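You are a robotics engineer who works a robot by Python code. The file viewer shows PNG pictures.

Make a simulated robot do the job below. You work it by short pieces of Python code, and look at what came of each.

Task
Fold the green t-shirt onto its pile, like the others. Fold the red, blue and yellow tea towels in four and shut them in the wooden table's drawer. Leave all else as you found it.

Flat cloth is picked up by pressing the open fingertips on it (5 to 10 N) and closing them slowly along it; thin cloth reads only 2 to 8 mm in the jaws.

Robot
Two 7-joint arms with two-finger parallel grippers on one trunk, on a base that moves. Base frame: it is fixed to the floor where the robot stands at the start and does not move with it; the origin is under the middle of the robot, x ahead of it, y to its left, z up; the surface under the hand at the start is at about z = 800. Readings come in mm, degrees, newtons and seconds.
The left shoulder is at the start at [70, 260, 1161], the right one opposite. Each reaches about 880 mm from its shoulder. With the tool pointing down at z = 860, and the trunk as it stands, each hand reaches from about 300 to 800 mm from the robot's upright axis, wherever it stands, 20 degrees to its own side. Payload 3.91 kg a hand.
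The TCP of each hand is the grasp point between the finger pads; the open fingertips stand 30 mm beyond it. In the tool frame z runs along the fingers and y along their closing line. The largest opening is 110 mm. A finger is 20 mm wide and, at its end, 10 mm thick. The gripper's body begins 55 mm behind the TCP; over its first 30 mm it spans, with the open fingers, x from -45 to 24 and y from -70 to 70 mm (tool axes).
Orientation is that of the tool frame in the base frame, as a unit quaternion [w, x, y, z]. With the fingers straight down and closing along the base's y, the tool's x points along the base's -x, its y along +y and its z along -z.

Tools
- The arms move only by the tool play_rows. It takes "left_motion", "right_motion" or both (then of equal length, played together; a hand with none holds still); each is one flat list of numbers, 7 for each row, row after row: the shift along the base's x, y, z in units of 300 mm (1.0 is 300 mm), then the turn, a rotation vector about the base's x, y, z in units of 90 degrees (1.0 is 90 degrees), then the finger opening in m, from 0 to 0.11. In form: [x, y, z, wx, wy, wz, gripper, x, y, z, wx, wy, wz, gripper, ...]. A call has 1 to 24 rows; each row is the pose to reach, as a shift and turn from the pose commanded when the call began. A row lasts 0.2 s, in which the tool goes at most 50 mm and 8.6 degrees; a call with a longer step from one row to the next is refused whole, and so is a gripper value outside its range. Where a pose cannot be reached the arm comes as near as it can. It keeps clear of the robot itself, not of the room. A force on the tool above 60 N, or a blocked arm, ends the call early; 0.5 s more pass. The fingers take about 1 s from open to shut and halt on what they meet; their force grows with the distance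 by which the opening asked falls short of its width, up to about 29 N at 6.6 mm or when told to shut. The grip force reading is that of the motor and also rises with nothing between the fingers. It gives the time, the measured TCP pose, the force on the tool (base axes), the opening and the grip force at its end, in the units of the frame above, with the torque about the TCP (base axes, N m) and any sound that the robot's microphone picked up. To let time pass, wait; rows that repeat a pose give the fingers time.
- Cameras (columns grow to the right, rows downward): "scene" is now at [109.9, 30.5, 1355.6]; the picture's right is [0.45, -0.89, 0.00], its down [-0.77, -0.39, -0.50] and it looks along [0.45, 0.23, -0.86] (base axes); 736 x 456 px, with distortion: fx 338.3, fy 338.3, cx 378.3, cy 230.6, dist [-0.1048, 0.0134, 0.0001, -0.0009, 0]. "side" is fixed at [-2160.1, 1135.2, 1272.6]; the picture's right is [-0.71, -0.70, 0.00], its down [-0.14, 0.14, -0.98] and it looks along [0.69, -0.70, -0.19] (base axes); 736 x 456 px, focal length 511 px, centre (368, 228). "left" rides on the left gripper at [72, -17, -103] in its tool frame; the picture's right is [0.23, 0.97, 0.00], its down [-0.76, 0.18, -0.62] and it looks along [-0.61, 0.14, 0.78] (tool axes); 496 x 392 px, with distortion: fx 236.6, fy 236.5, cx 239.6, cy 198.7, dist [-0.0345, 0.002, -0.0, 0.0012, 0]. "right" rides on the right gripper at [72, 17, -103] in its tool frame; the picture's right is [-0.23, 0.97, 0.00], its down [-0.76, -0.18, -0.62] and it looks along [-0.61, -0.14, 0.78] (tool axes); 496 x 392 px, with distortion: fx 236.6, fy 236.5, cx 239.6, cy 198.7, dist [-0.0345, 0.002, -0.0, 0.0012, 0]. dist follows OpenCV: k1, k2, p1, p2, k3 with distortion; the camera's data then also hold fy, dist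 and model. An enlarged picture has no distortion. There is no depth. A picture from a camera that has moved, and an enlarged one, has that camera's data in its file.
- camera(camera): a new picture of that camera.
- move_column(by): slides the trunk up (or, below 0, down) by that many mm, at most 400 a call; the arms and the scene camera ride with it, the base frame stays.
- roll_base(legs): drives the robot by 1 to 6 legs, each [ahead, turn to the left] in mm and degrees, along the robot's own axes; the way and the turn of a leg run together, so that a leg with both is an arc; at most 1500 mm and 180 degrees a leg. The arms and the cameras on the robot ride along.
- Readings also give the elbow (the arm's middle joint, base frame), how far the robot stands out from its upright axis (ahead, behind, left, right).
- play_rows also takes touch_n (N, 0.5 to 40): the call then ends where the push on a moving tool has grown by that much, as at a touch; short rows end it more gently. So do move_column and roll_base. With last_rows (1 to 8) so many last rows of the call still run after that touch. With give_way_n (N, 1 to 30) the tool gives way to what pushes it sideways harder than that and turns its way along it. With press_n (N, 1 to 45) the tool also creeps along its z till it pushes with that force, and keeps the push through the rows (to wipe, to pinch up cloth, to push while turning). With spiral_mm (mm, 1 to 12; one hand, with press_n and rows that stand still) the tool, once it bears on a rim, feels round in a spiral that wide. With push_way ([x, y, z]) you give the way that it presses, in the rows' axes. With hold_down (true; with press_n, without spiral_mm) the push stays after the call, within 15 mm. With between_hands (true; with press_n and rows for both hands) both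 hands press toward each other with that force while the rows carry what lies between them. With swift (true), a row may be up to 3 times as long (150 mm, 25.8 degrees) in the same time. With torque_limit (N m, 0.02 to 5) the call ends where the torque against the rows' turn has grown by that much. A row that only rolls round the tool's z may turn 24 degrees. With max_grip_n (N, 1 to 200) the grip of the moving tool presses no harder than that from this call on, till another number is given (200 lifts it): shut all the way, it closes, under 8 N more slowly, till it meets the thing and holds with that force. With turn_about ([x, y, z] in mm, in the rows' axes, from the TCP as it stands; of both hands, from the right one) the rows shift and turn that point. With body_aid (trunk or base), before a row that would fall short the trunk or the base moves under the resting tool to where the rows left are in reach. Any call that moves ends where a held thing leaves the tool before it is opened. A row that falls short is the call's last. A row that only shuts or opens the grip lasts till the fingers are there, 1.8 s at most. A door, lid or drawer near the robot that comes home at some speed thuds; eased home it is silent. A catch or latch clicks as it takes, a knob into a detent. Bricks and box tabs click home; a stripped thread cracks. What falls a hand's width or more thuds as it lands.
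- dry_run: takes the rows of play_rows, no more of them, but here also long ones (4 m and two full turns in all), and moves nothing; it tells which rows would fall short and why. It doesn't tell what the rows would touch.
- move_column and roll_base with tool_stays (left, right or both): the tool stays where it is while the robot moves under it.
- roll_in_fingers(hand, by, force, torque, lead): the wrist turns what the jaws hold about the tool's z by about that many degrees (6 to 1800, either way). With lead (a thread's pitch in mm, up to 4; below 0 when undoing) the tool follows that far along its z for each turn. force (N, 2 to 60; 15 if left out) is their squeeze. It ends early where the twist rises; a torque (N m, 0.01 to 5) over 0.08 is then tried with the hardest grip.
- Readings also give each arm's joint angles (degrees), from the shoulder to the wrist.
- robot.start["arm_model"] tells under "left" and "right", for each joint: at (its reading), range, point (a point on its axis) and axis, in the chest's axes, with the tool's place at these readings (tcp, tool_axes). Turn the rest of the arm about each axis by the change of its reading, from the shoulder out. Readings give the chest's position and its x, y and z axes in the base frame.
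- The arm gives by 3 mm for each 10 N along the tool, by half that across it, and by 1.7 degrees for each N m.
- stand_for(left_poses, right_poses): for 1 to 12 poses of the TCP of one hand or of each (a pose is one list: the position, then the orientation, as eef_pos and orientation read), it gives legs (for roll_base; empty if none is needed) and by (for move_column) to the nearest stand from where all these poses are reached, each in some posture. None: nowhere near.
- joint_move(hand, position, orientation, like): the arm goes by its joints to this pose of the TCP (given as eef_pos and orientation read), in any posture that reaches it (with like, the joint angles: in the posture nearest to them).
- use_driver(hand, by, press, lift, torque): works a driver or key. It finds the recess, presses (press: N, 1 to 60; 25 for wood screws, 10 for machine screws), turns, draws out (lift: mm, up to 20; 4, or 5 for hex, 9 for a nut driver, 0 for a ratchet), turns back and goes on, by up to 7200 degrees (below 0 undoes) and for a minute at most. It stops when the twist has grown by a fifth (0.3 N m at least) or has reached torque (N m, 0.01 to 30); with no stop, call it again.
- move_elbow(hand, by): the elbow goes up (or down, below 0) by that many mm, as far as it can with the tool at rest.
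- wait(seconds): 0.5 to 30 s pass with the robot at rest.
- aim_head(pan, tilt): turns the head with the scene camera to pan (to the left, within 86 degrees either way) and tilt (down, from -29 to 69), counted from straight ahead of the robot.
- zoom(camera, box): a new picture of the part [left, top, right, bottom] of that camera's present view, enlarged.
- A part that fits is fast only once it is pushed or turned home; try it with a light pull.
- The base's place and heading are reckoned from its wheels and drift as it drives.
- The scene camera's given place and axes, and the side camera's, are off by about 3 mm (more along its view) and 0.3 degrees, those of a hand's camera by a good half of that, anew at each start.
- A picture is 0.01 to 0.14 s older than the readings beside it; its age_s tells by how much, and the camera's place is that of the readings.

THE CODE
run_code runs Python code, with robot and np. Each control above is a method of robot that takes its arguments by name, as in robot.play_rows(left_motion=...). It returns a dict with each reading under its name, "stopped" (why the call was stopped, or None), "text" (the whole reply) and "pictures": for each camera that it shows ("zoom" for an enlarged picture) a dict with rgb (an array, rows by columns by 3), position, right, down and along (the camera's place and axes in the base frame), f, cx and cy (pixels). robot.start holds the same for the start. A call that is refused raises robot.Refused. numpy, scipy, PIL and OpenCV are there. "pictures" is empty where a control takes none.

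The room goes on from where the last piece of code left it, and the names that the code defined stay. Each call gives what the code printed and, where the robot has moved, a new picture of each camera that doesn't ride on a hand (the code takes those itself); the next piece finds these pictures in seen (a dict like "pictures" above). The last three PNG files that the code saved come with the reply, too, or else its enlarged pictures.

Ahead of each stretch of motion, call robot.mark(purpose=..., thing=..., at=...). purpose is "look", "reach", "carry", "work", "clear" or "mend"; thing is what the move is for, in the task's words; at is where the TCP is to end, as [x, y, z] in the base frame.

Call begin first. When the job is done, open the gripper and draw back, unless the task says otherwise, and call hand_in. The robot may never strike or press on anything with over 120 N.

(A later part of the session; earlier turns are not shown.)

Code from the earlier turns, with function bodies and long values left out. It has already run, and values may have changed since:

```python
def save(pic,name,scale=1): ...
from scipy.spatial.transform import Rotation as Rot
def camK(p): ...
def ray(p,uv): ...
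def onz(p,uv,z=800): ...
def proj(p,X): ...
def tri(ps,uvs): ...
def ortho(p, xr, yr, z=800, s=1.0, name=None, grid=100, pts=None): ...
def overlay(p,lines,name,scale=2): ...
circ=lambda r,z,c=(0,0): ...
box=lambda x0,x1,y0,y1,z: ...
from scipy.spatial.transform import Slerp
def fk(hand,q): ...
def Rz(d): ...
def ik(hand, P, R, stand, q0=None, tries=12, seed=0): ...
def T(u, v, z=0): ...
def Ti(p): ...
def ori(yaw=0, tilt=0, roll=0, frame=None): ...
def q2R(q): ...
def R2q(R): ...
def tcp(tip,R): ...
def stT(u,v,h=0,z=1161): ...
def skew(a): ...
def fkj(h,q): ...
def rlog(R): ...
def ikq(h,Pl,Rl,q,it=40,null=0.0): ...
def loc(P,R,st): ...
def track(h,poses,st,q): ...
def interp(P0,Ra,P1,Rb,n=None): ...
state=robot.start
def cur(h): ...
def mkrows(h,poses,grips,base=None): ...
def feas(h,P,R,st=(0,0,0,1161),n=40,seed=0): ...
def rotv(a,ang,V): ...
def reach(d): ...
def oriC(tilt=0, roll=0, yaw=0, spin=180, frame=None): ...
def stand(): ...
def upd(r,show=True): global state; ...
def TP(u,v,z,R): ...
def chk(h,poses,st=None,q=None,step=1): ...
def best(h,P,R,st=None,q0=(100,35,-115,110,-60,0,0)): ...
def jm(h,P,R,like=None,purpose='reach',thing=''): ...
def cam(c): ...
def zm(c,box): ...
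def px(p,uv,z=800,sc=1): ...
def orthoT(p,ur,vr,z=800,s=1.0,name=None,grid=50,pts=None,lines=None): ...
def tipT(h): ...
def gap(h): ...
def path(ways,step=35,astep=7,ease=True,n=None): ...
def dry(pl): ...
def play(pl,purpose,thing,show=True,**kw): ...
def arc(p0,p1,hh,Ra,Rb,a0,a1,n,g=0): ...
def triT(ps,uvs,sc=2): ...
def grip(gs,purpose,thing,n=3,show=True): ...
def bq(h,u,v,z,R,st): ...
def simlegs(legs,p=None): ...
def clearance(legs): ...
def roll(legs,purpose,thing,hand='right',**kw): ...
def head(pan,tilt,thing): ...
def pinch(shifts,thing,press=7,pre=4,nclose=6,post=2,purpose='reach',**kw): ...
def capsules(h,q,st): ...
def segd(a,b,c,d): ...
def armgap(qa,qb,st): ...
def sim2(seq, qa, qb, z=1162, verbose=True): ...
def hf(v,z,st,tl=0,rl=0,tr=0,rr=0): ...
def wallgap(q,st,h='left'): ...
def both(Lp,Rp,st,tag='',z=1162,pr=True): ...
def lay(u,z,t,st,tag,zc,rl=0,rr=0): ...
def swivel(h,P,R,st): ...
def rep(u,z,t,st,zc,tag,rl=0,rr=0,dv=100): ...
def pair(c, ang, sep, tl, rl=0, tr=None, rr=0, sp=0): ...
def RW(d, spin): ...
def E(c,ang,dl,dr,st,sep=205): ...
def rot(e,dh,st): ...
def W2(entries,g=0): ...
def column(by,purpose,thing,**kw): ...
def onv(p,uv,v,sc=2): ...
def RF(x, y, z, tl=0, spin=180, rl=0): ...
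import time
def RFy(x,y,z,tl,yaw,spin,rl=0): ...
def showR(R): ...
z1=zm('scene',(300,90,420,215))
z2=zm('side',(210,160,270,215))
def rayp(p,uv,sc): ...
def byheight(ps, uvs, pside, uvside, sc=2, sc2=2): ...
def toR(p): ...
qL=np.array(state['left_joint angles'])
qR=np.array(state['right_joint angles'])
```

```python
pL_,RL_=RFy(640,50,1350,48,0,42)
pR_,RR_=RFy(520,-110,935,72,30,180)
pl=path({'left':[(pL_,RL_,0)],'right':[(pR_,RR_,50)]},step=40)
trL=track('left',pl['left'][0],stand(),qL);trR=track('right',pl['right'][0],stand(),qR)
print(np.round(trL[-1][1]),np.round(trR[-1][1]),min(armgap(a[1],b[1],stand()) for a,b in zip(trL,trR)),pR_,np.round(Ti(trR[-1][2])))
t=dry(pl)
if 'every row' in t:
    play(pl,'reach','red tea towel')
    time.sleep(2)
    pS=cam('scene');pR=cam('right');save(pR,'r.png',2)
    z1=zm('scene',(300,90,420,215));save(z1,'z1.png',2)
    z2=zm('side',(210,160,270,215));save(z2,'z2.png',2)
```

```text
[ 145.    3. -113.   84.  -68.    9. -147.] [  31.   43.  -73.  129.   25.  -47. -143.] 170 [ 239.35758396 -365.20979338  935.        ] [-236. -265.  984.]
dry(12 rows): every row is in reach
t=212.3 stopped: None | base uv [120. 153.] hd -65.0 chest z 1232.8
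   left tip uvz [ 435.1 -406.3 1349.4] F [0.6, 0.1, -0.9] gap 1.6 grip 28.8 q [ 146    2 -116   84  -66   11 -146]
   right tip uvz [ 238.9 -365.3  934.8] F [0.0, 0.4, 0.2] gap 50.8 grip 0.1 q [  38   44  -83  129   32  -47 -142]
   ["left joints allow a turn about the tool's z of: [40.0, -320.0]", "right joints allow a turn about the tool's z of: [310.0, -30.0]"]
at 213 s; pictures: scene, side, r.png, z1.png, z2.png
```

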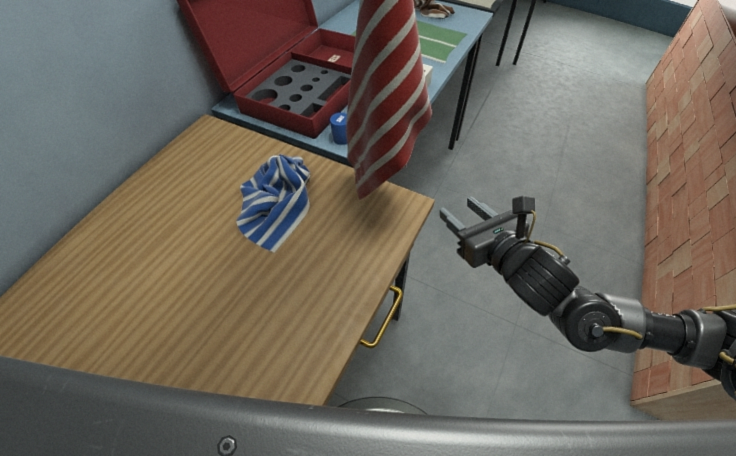

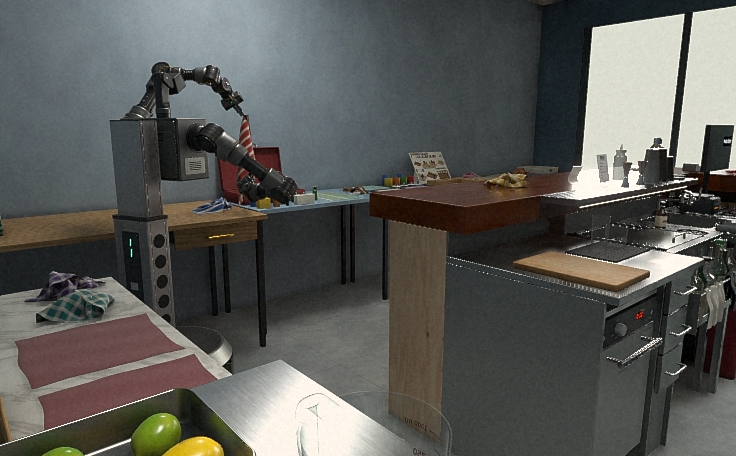

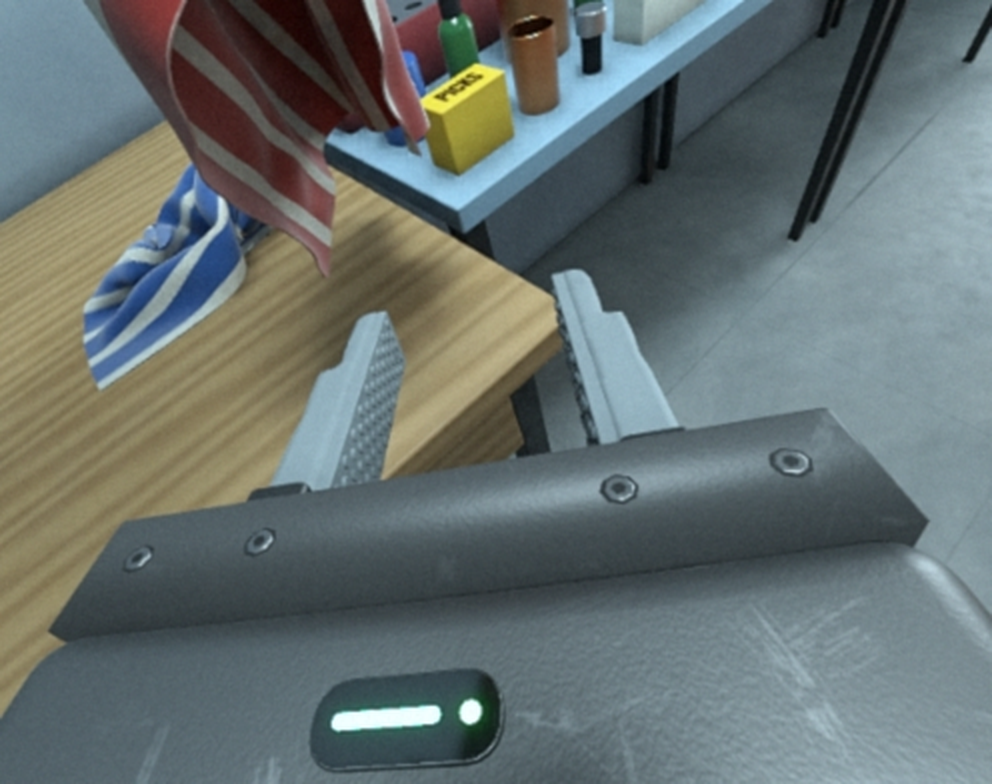

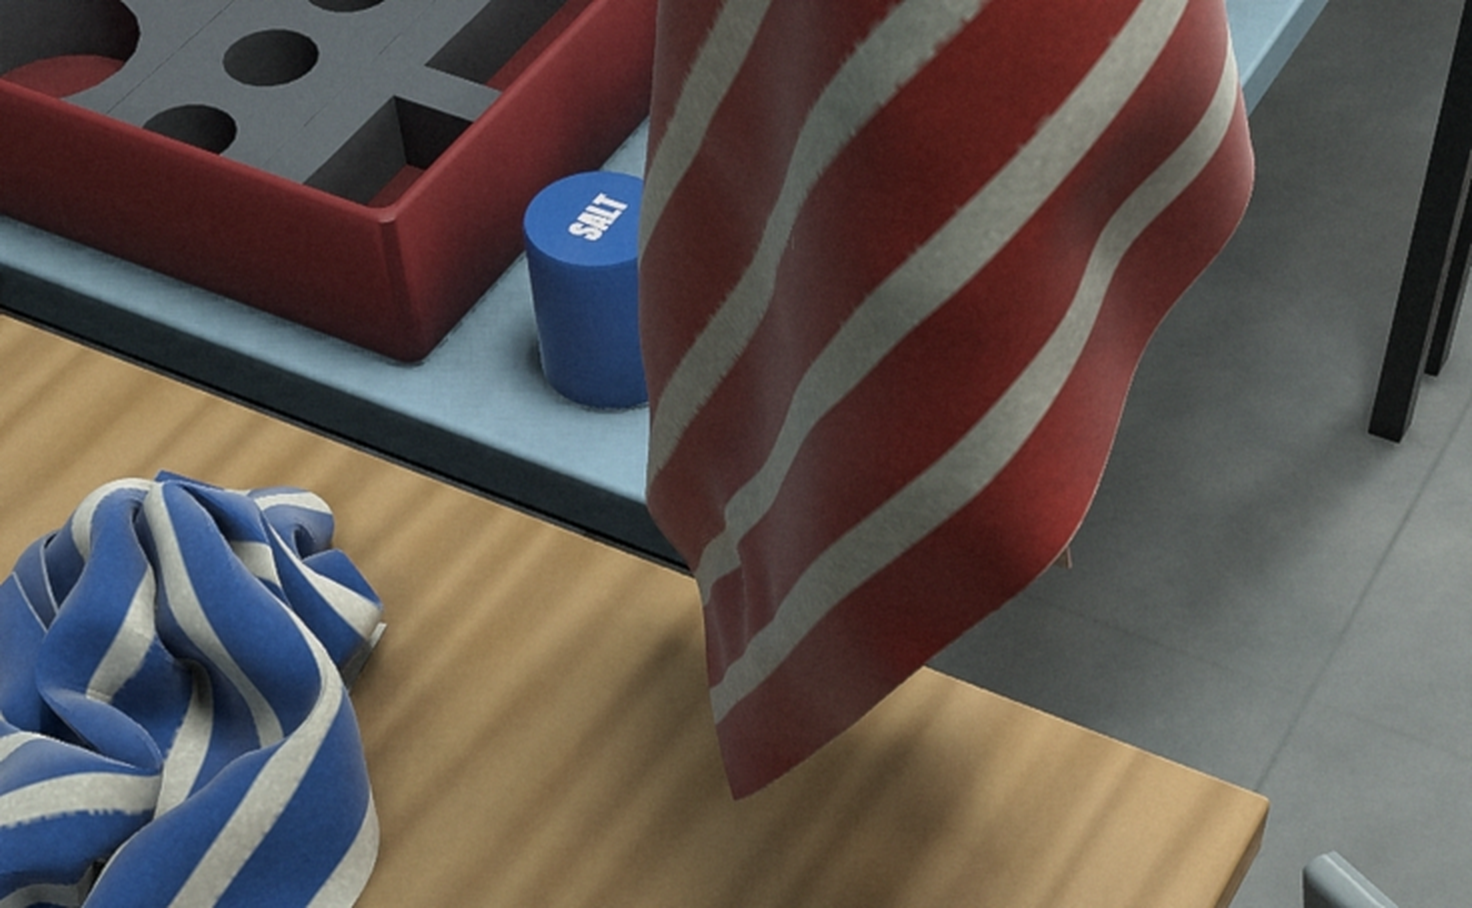

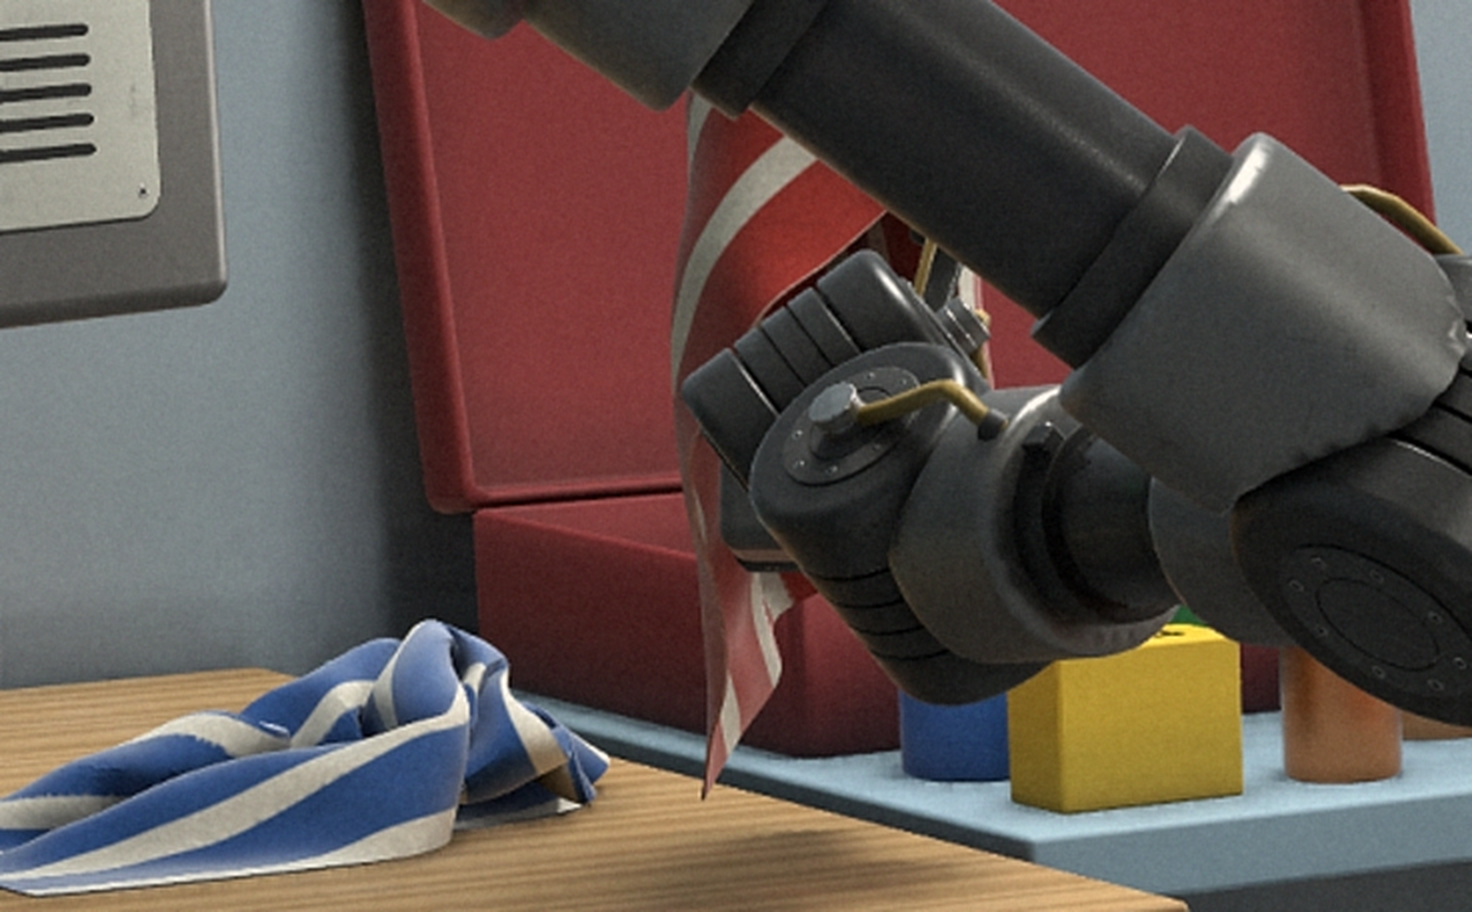

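```python
time.sleep(2)
z1=zm('scene',(340,110,440,205));save(z1,'z1.png',1.5)
z3=zm('right',(120,0,260,110));save(z3,'z3.png',2)
```

```text
at 213 s; pictures: z1.png, z3.png
```

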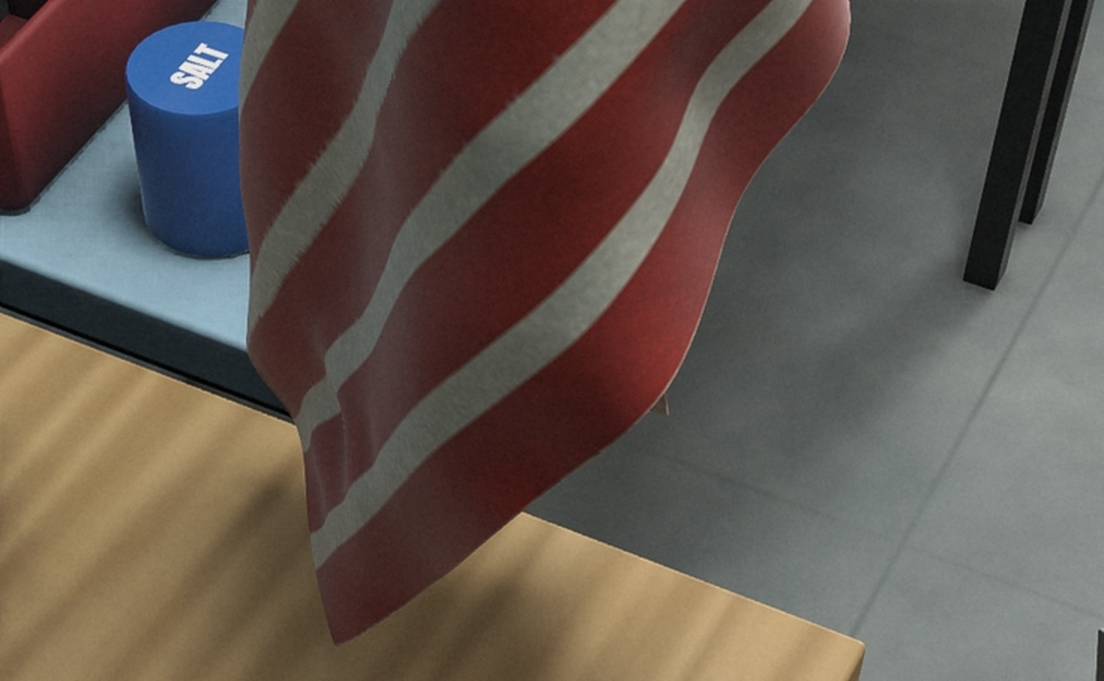

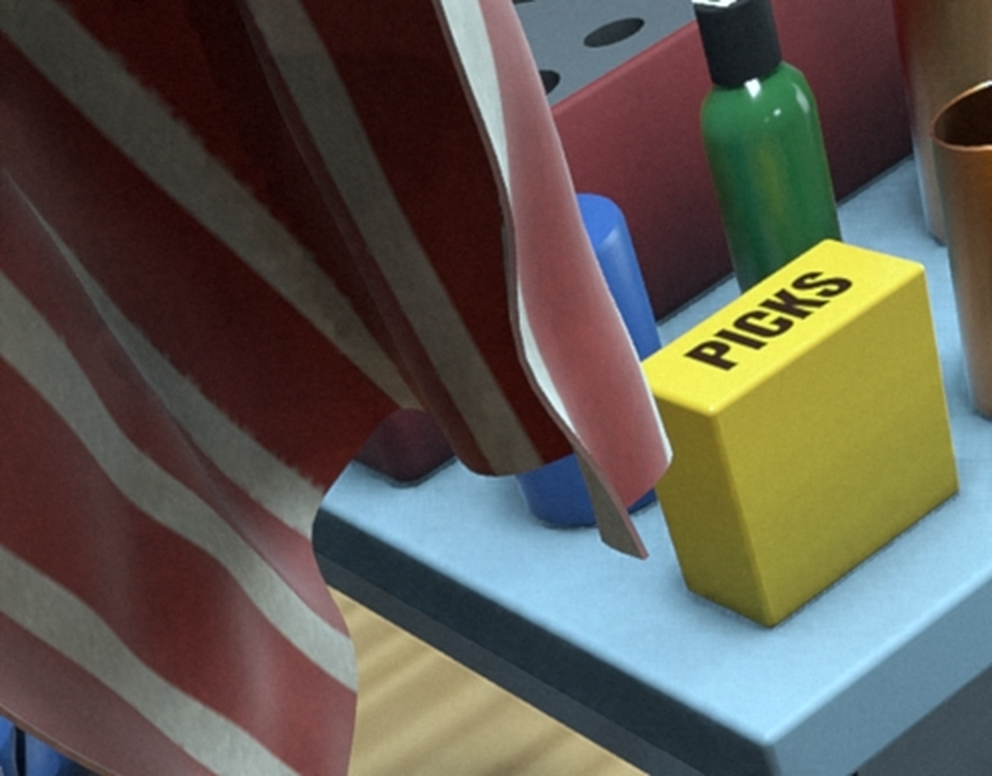

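```python
def tri2(items):
    X,e=tri([a[0] for a in items],[(np.array(a[1],float)+.5)/a[2]-.5 for a in items]);return np.round(Ti(X),1),e
D,e=tri2([(z1,(667,414),1.5),(z3,(646,556),2)]);print(D,toR(D),e,np.linalg.norm(D-tipT('left')))
Cc,e=tri2([(z1,(335,644),1.5),(pR,(325,277),2)]);print(Cc,toR(Cc),e,np.linalg.norm(Cc-tipT('left')))
print('cam',toR(Ti(z3['position'])))
d=toR(D)
for yaw in (20,30,40):
    dirv=np.array([np.cos(np.radians(yaw)),np.sin(np.radians(yaw)),0])
    g=d+dirv*24+np.array([0,0,12]);p,R=RFy(*g,85,yaw,180)
    p0,_=RFy(*(g-dirv*60),85,yaw,180)
    pl=path({'right':[(p0,R,50),(p,R,50)]})
    tr=track('right',pl['right'][0],stand(),np.array(state['right_joint angles']))
    print(yaw,p,round(max(a[0] for a in tr),1),np.round(tr[-1][1]),np.round(Ti(tr[-1][2])))
```

```text
[ 369.2 -426.7  917. ] [630.5 -18.2 917. ] [0.4, 0.4] 437.86160571711434
[ 448.7 -358.7  835.2] [602.4  82.6 835.2] [0.5, 0.5] 516.5777639995447
cam [ 438.  -176.8 1044.8]
20 [ 386.15811541 -443.65914765  929.        ] 0.1 [  42.   18.  -83.   95.   45.  -36. -147.] [ -62. -282.  959.]
30 [ 388.84999736 -440.45676727  929.        ] 0.1 [  45.   24.  -84.   96.   32.  -29. -136.] [ -91. -304.  980.]
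40 [ 390.94489605 -436.83559784  929.        ] 0.1 [  48.   27.  -84.   94.   22.  -19. -128.] [-109. -320. 1001.]
at 213 s; pictures: none, as the robot has not moved
```

```python
yaw=35;dirv=np.array([np.cos(np.radians(yaw)),np.sin(np.radians(yaw)),0])
g=d+dirv*22+np.array([0,0,13]);p,R=RFy(*g,85,yaw,180);p0,_=RFy(*(g-dirv*55),85,yaw,180)
pl=path({'right':[(p0,R,46),(p,R,46)]})
t=robot.dry_run(right_motion=mkrows('right',*pl['right']))['text'];print(t)
if 'every row' in t:
    play(pl,'reach','red tea towel',show=False)
    pR=cam('right');save(pR,'r0.png',1.5)
    grip({'right':0},'reach','red tea towel',n=2)
    pR=cam('right');save(pR,'r.png',2)
```

```text
every row is in reach
t=216.0 stopped: None | base uv [120. 153.] hd -65.0 chest z 1232.9
   left tip uvz [ 435.3 -406.3 1349.3] F [0.6, 0.1, -1.0] gap 1.6 grip 29.1 q [ 146    2 -116   84  -66   11 -146]
   right tip uvz [ 388.8 -437.8  930. ] F [0.1, 0.4, -0.1] gap 1.6 grip 28.9 q [  45   26  -82   95   25  -24 -133]
   ["right joints allow a turn about the tool's z of: [300.0, -70.0]"]
at 216 s; pictures: scene, side, r0.png, r.png
```

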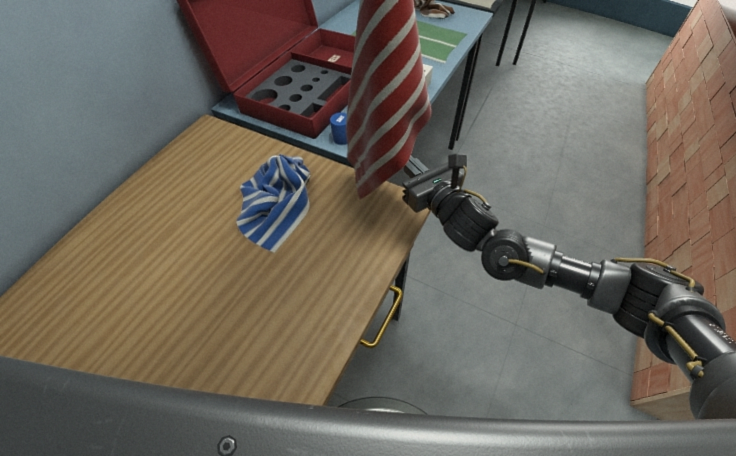

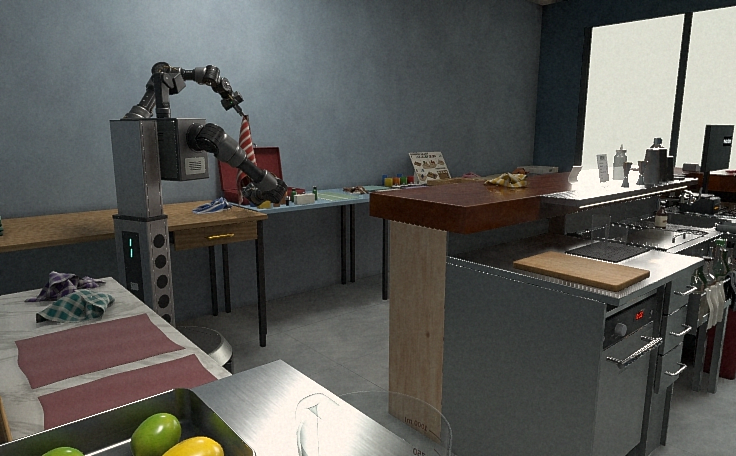

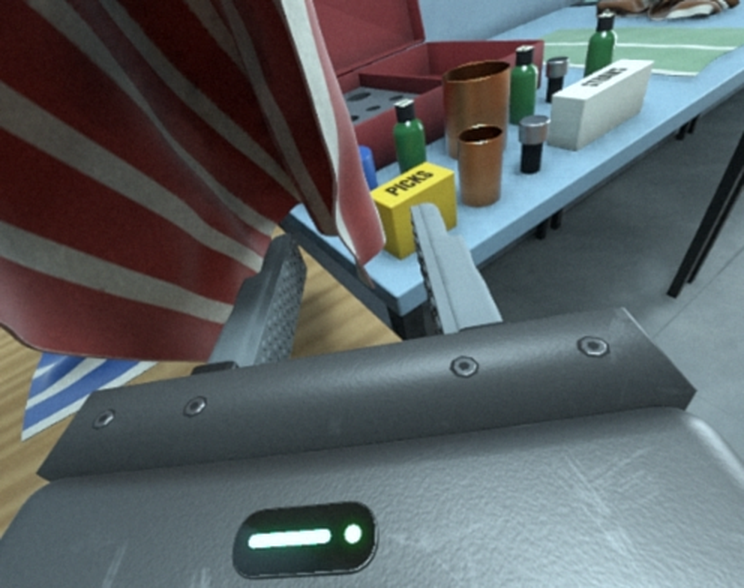

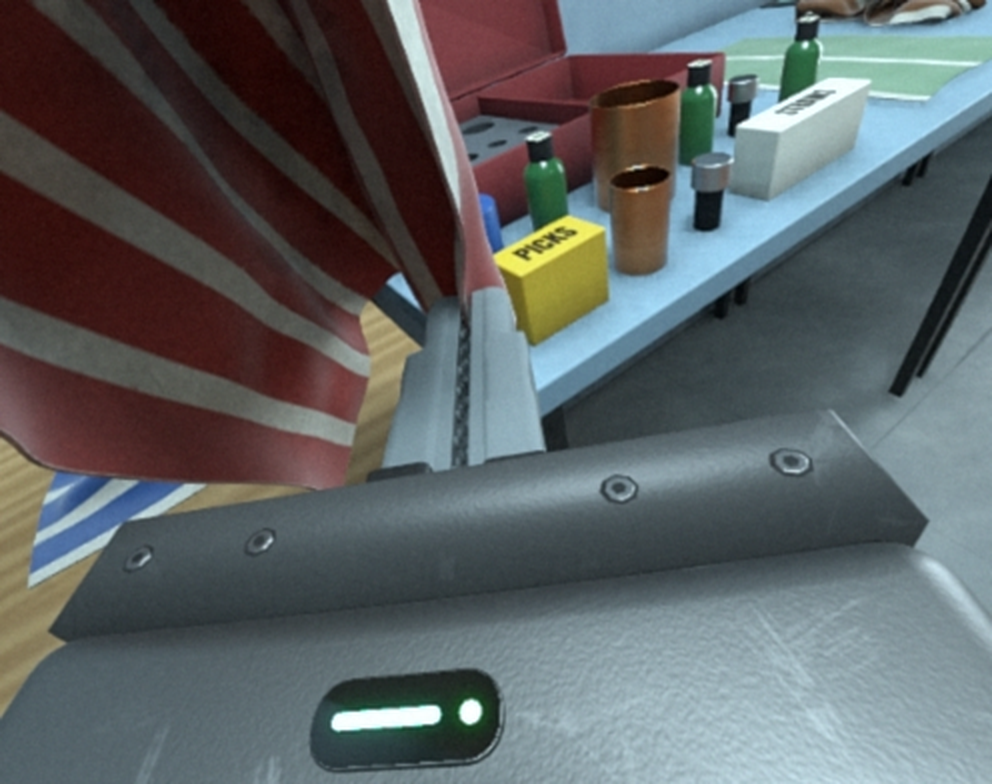

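```python
qL=np.array(state['left_joint angles']);qR=np.array(state['right_joint angles'])
def chain(h,poses,q,st=None):
    # poses: list of (x,y,z,tl,spin,rl) in the robot frame
    st=st or stand();P0,R0=cur(h);out=[]
    for a in poses:
        p,R=RF(*a);P=tcp(T(*p),R);sl=Slerp([0,1],Rot.from_matrix(np.array([R0,R])))
        tr=track(h,[(P0+(P-P0)*s,sl(s).as_matrix()) for s in np.linspace(0,1,13)[1:]],st,q)
        q=tr[-1][1];P0,R0=P,R;print(h,a,'err',round(max(x[0] for x in tr),1),np.round(q).astype(int))
    return q
for sp,rl in [(15,-25),(30,-25)]:
    chain('left',[(600,208,1190,25,sp,rl),(700,208,1050,25,sp,rl),(480,208,950,10,sp,rl),(630,208,810,0,sp,rl)],qL)
chain('right',[(600,-208,1190,30,270,0),(700,-208,1050,25,270,0),(480,-208,950,5,270,0),(630,-208,810,-10,270,0)],qR)
showR(cur('left')[1]);showR(cur('right')[1])
clearance([[-160,65]])
```

```text
left (600, 208, 1190, 25, 15, -25) err 1.8 [ 146   32 -144  107  -26   20 -169]
left (700, 208, 1050, 25, 15, -25) err 28.4 [ 123   25 -144   90  -20   13 -169]
left (480, 208, 950, 10, 15, -25) err 28.1 [ 122   36 -144  125  -26   -4 -169]
left (630, 208, 810, 0, 15, -25) err 65.2 [  95   21 -144   72  -15   28 -169]
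left (600, 208, 1190, 25, 30, -25) err 0.1 [ 129   42 -111  105  -55   15 -164]
left (700, 208, 1050, 25, 30, -25) err 0.1 [ 118   31 -133   87  -28   14 -169]
left (480, 208, 950, 10, 30, -25) err 0.1 [ 104   50 -115  123  -46   -2 -167]
left (630, 208, 810, 0, 30, -25) err 17.0 [  94   21 -144   69  -15   32 -169]
right (600, -208, 1190, 30, 270, 0) err 0.1 [ 127   29 -103  105  -80    4 -105]
right (700, -208, 1050, 25, 270, 0) err 0.0 [ 112   21 -115   81  -64    1 -119]
right (480, -208, 950, 5, 270, 0) err 0.0 [ 108   29 -115  119  -69    1  -93]
right (630, -208, 810, -10, 270, 0) err 0.2 [  86    1 -135   37  -65   38 -138]
x [-0.49 -0.67 -0.55] y [-0.45  0.74 -0.49] z [ 0.74  0.01 -0.67]
x [0.07 0.05 1.  ] y [ 0.57 -0.82  0.  ] z [ 0.82  0.57 -0.09]
end [-8.000e+00  2.342e+02 -1.000e-01] column (array([-178.,  126.]), array([197., 395.])) arms (array([-104., -423.]), array([638., 481.]))
at 216 s; pictures: none, as the robot has not moved
```

```python
pL_,RL_=RF(590,205,1195,25,42,-25);pR_,RR_=RF(590,-205,1195,30,270,0)
pl=path({'left':[(pL_,RL_,0)],'right':[(pR_,RR_,0)]},step=35)
trL=track('left',pl['left'][0],stand(),qL);trR=track('right',pl['right'][0],stand(),qR)
print(min(armgap(a[1],b[1],stand()) for a,b in zip(trL,trR)),[round(np.linalg.norm(a[0]+30*a[1][:,2]-b[0]-30*b[1][:,2])) for a,b in zip(pl['left'][0],pl['right'][0])])
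t=robot.dry_run(left_motion=mkrows('left',*pl['left']),right_motion=mkrows('right',*pl['right']))['text'];print(t)
if 'every row' in t:
    play(pl,'carry','red tea towel')
    time.sleep(1.5)
    pS=cam('scene');save(pS,'s.png',2);pL=cam('left');save(pL,'l.png',1.5);pR=cam('right');save(pR,'r.png',1.5)
```

```text
218 [416, 396, 371, 351, 334, 322, 315, 313, 318, 327, 342, 361, 384, 403, 410]
every row is in reach
t=219.6 stopped: None | base uv [120. 153.] hd -65.0 chest z 1232.8
   left tip uvz [ 554.6 -295.1 1195.4] F [0.4, 0.3, 0.0] gap 1.6 grip 28.6 q [ 133   42 -115  107  -52   17 -149]
   right tip uvz [ 183.5 -468.3 1195.4] F [0.1, 0.6, -0.1] gap 1.6 grip 29.4 q [ 134   28 -112  107  -72    7 -102]
   ["left joints allow a turn about the tool's z of: [20.0, -330.0]", "right joints allow a turn about the tool's z of: [270.0, -70.0]"]
at 222 s; pictures: scene, side, s.png, l.png, r.png
```

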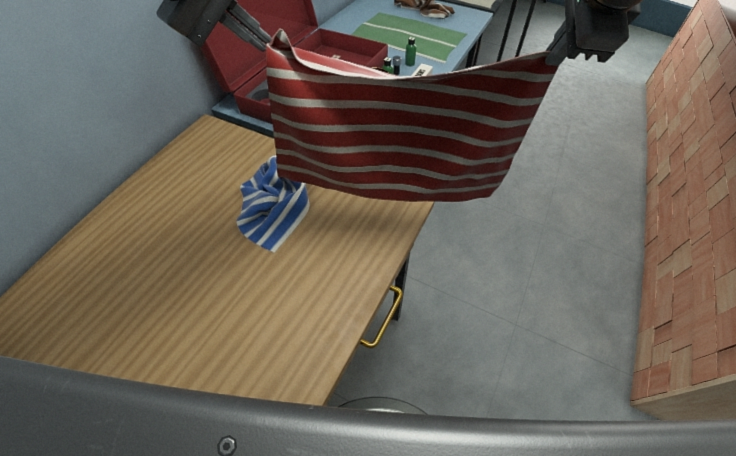

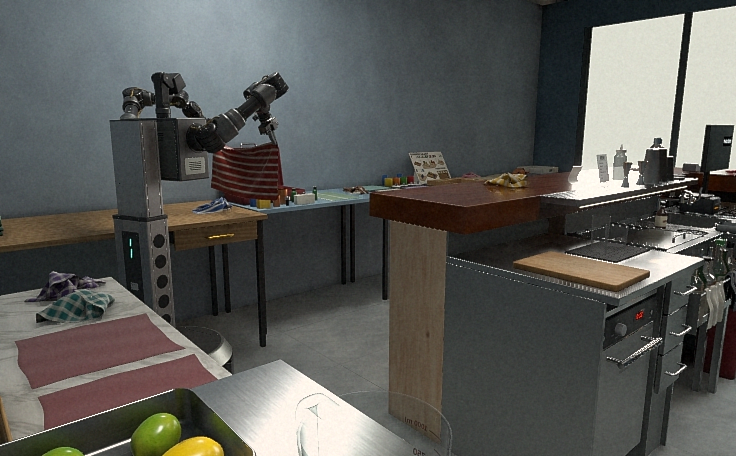

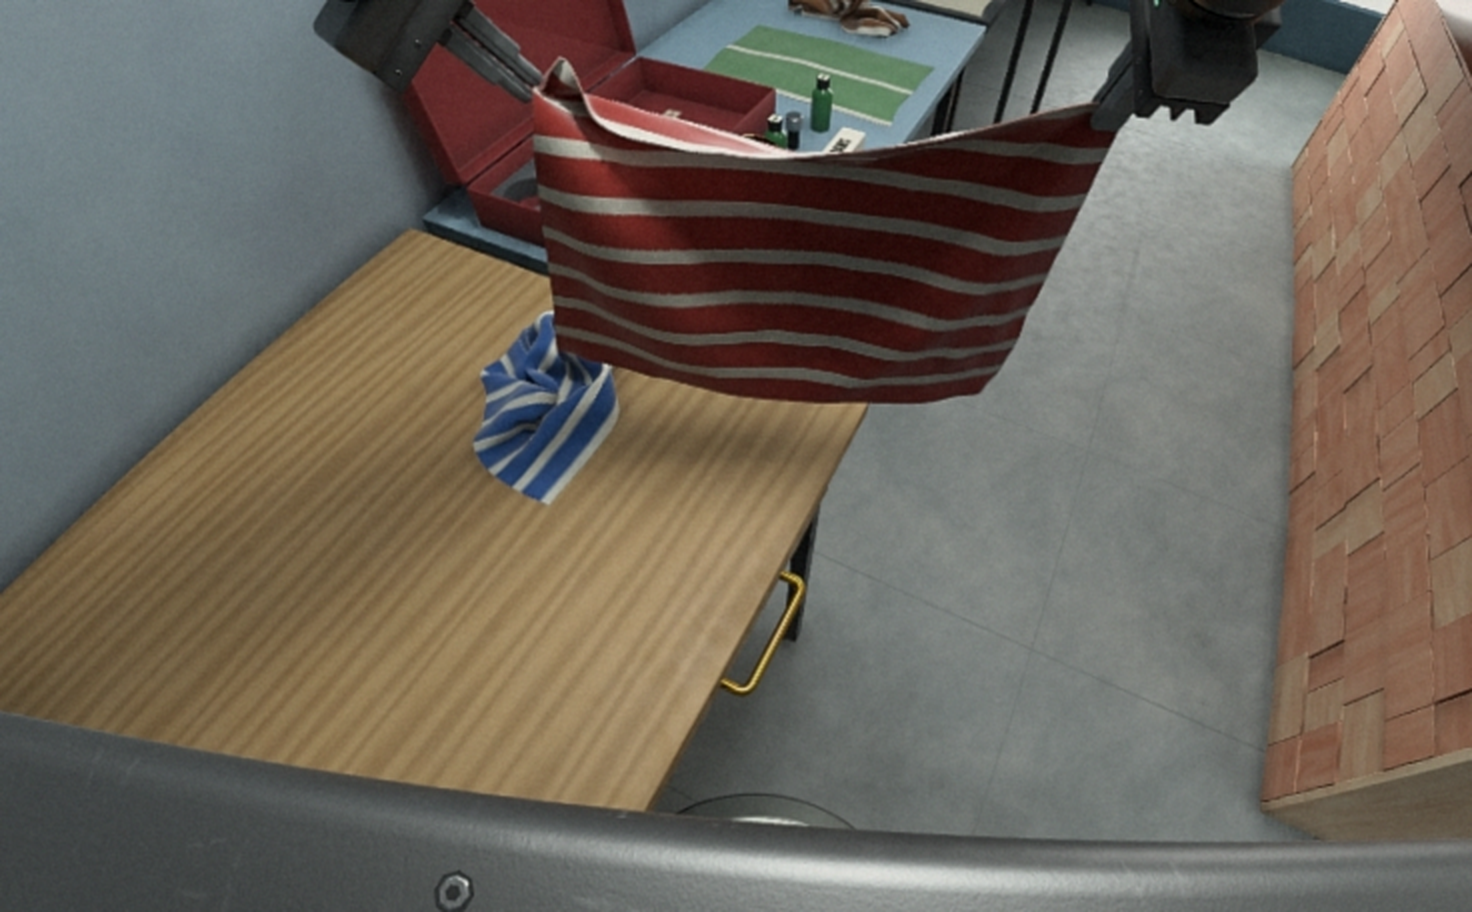

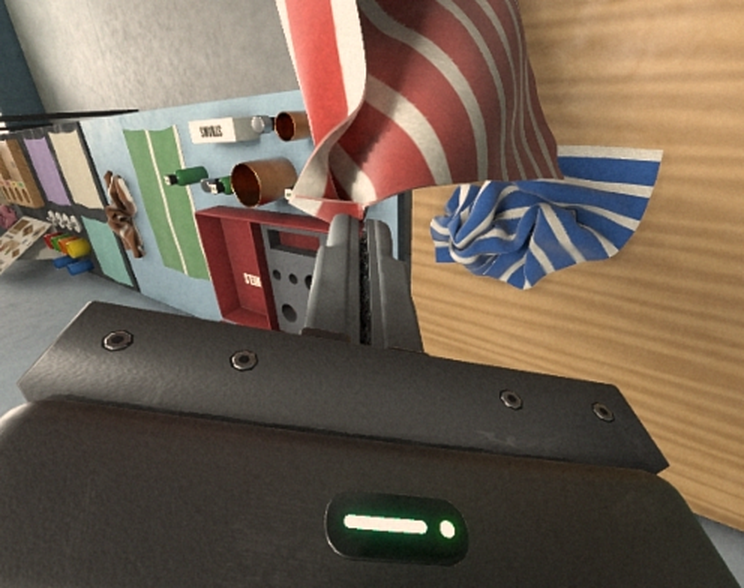

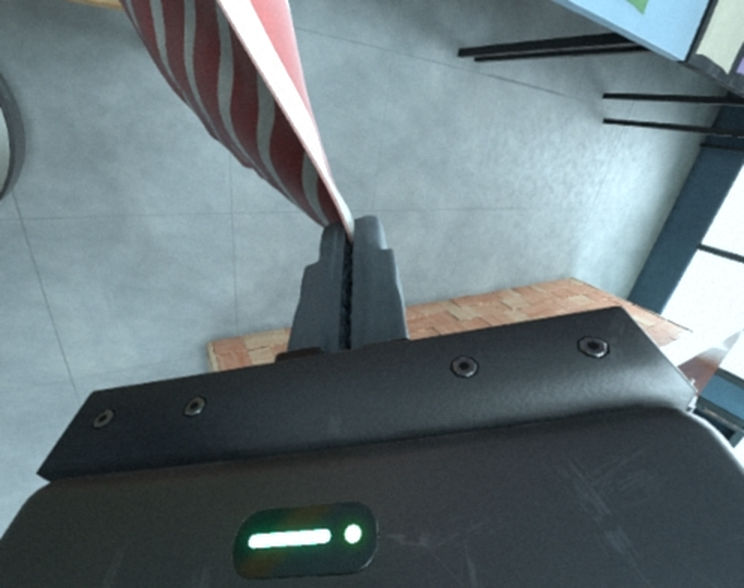

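```python
roll([[-160,65]],'carry','red tea towel')
time.sleep(2)
pS=cam('scene');save(pS,'s.png',2)
z1=zm('scene',(240,10,330,70));save(z1,'z1.png',1.5)
z3=zm('left',(170,40,310,170));save(z3,'z3.png',1.7)
```

```text
t=225.8 stopped: None | base uv [-15. 236.] hd 1.4 chest z 1232.7
   left tip uvz [ 575.2  454.8 1194.8] F [0.2, 0.0, -0.1] gap 1.6 grip 28.8 q [ 133   42 -115  106  -52   17 -149]
   right tip uvz [ 582.9   45.4 1194.9] F [0.0, 0.4, 0.0] gap 1.6 grip 29.0 q [ 134   28 -112  107  -72    7 -102]
at 228 s; pictures: scene, side, s.png, z1.png, z3.png
```

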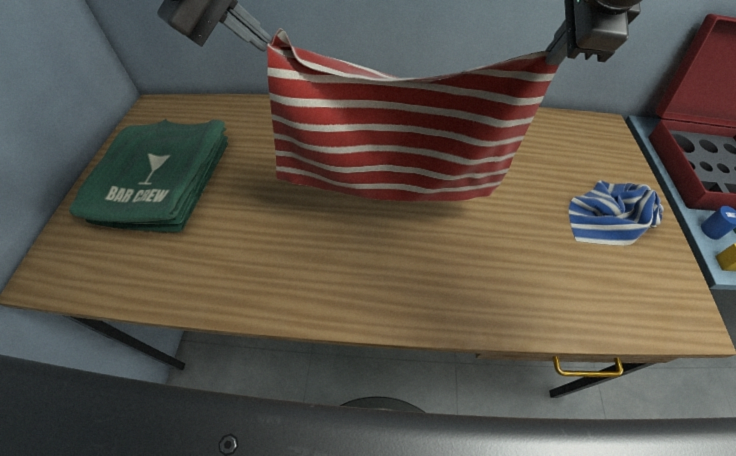

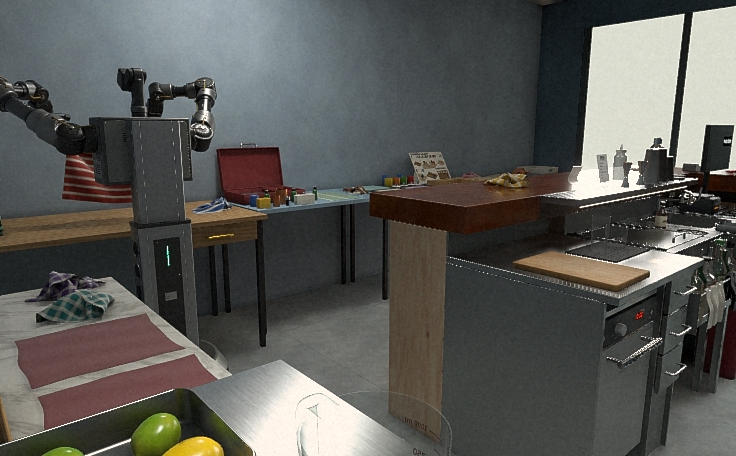

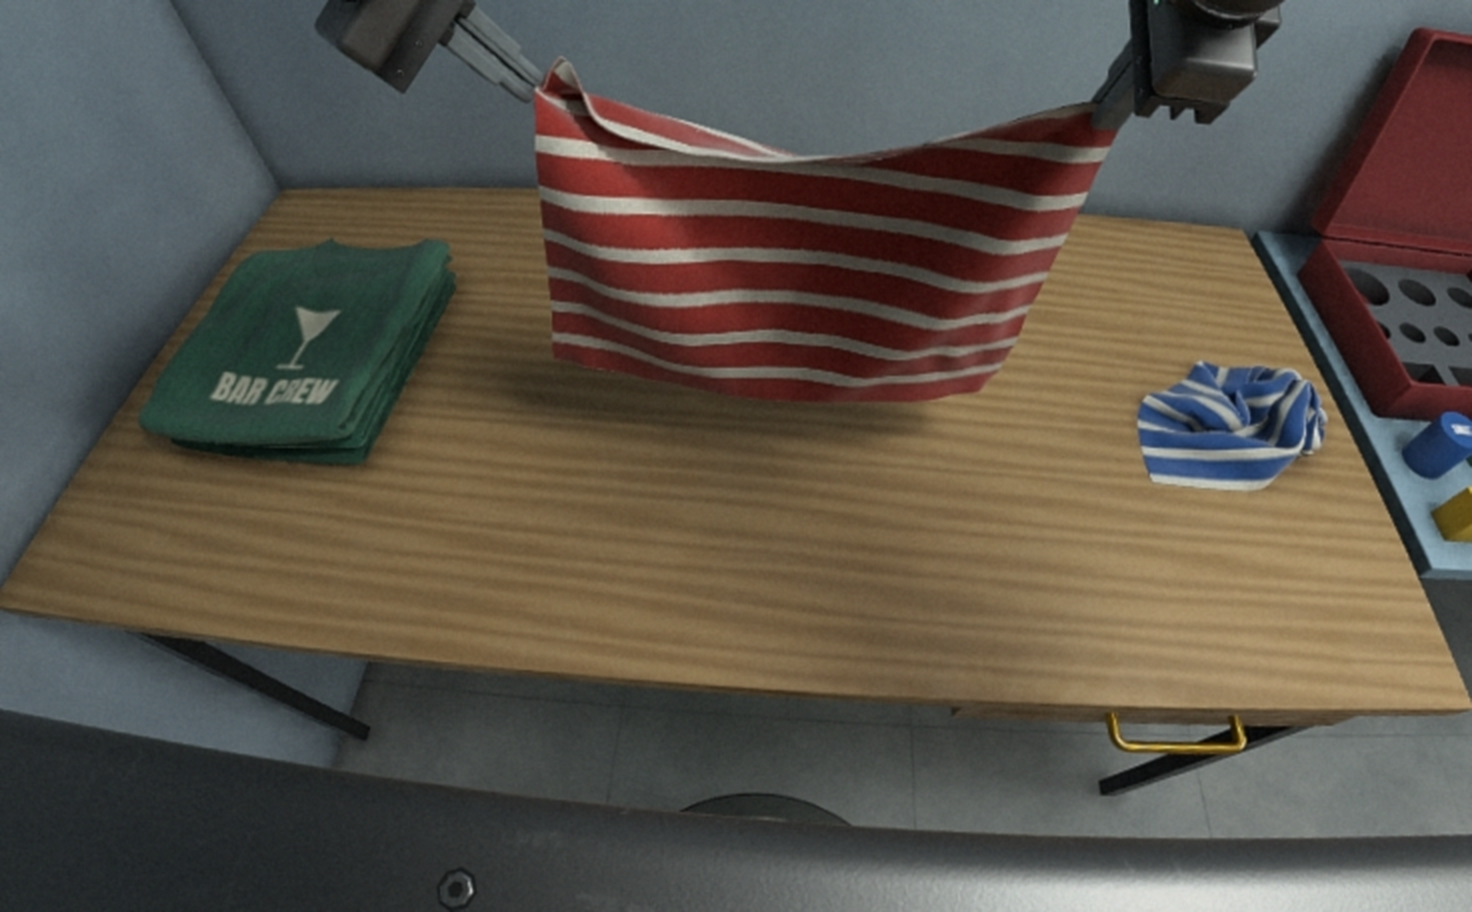

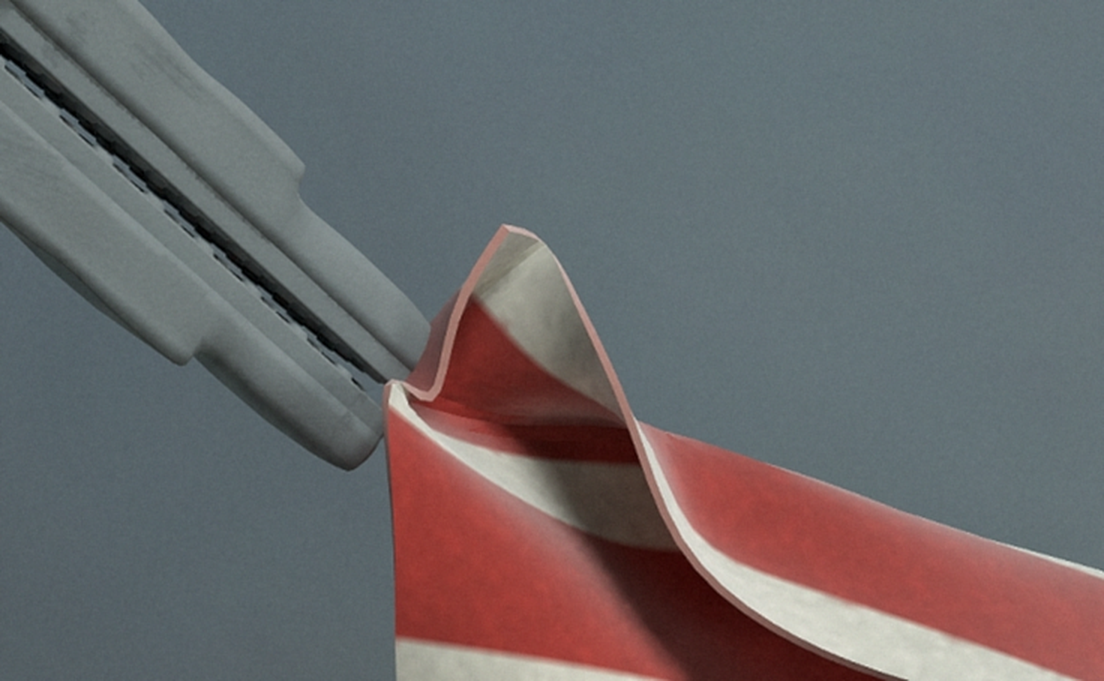

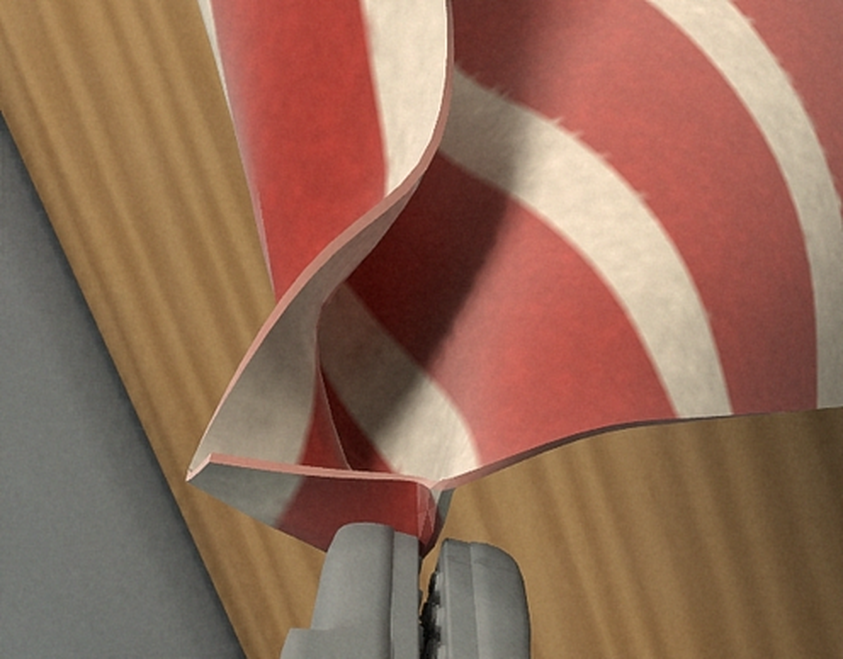

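```python
def pair(x,z,tlL,tlR,sep=416,y0=0,g=0,dzL=0,spL=45,rlL=-22,dxL=0):
    a=RF(x+dxL,y0+sep/2,z+dzL,tlL,spL,rlL);b=RF(x,y0-sep/2,z,tlR,270,0)
    return (a[0],a[1],g),(b[0],b[1],g)
def P2(ws): return {'left':[w[0] for w in ws],'right':[w[1] for w in ws]}
def chk(pl):
    n=len(next(iter(pl.values()))[0]);idx=np.unique(np.round(np.linspace(0,n-1,min(n,24))).astype(int))
    kw={h+'_motion':mkrows(h,[ps[i] for i in idx],[g[i] for i in idx]) for h,(ps,g) in pl.items()}
    t=robot.dry_run(**kw)['text'];print('dry(%d rows):'%n,t);return 'every row' in t
ws=[pair(685,1135,25,28,dzL=-5),pair(675,1092,25,25,dzL=-8),pair(590,1030,20,18,dzL=-8),pair(500,975,12,8,dzL=-8),pair(450,945,10,4,dzL=-8)]
pl=path(P2(ws),step=28)
if chk(pl):
    play(pl,'work','red tea towel')
    pS=cam('scene');save(pS,'s.png',2)
    orthoT(pS,(350,750),(-50,550),z=803,s=2,name='o.png')
```

```text
dry(17 rows): every row is in reach
t=231.4 stopped: None | base uv [-15. 236.] hd 1.4 chest z 1233.1
   left tip uvz [429.6 455.8 937.7] F [0.2, 0.1, 0.3] gap 1.6 grip 28.8 q [ 109   48 -124  130  -42   -8 -148]
   right tip uvz [439.   39.8 945. ] F [-0.1, 0.4, 0.3] gap 1.6 grip 28.6 q [ 110   29 -118  125  -66    0  -88]
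   ["left joints allow a turn about the tool's z of: [20.0, -320.0]", "right joints allow a turn about the tool's z of: [260.0, -80.0]"]
at 232 s; pictures: scene, side, s.png, o.png
```

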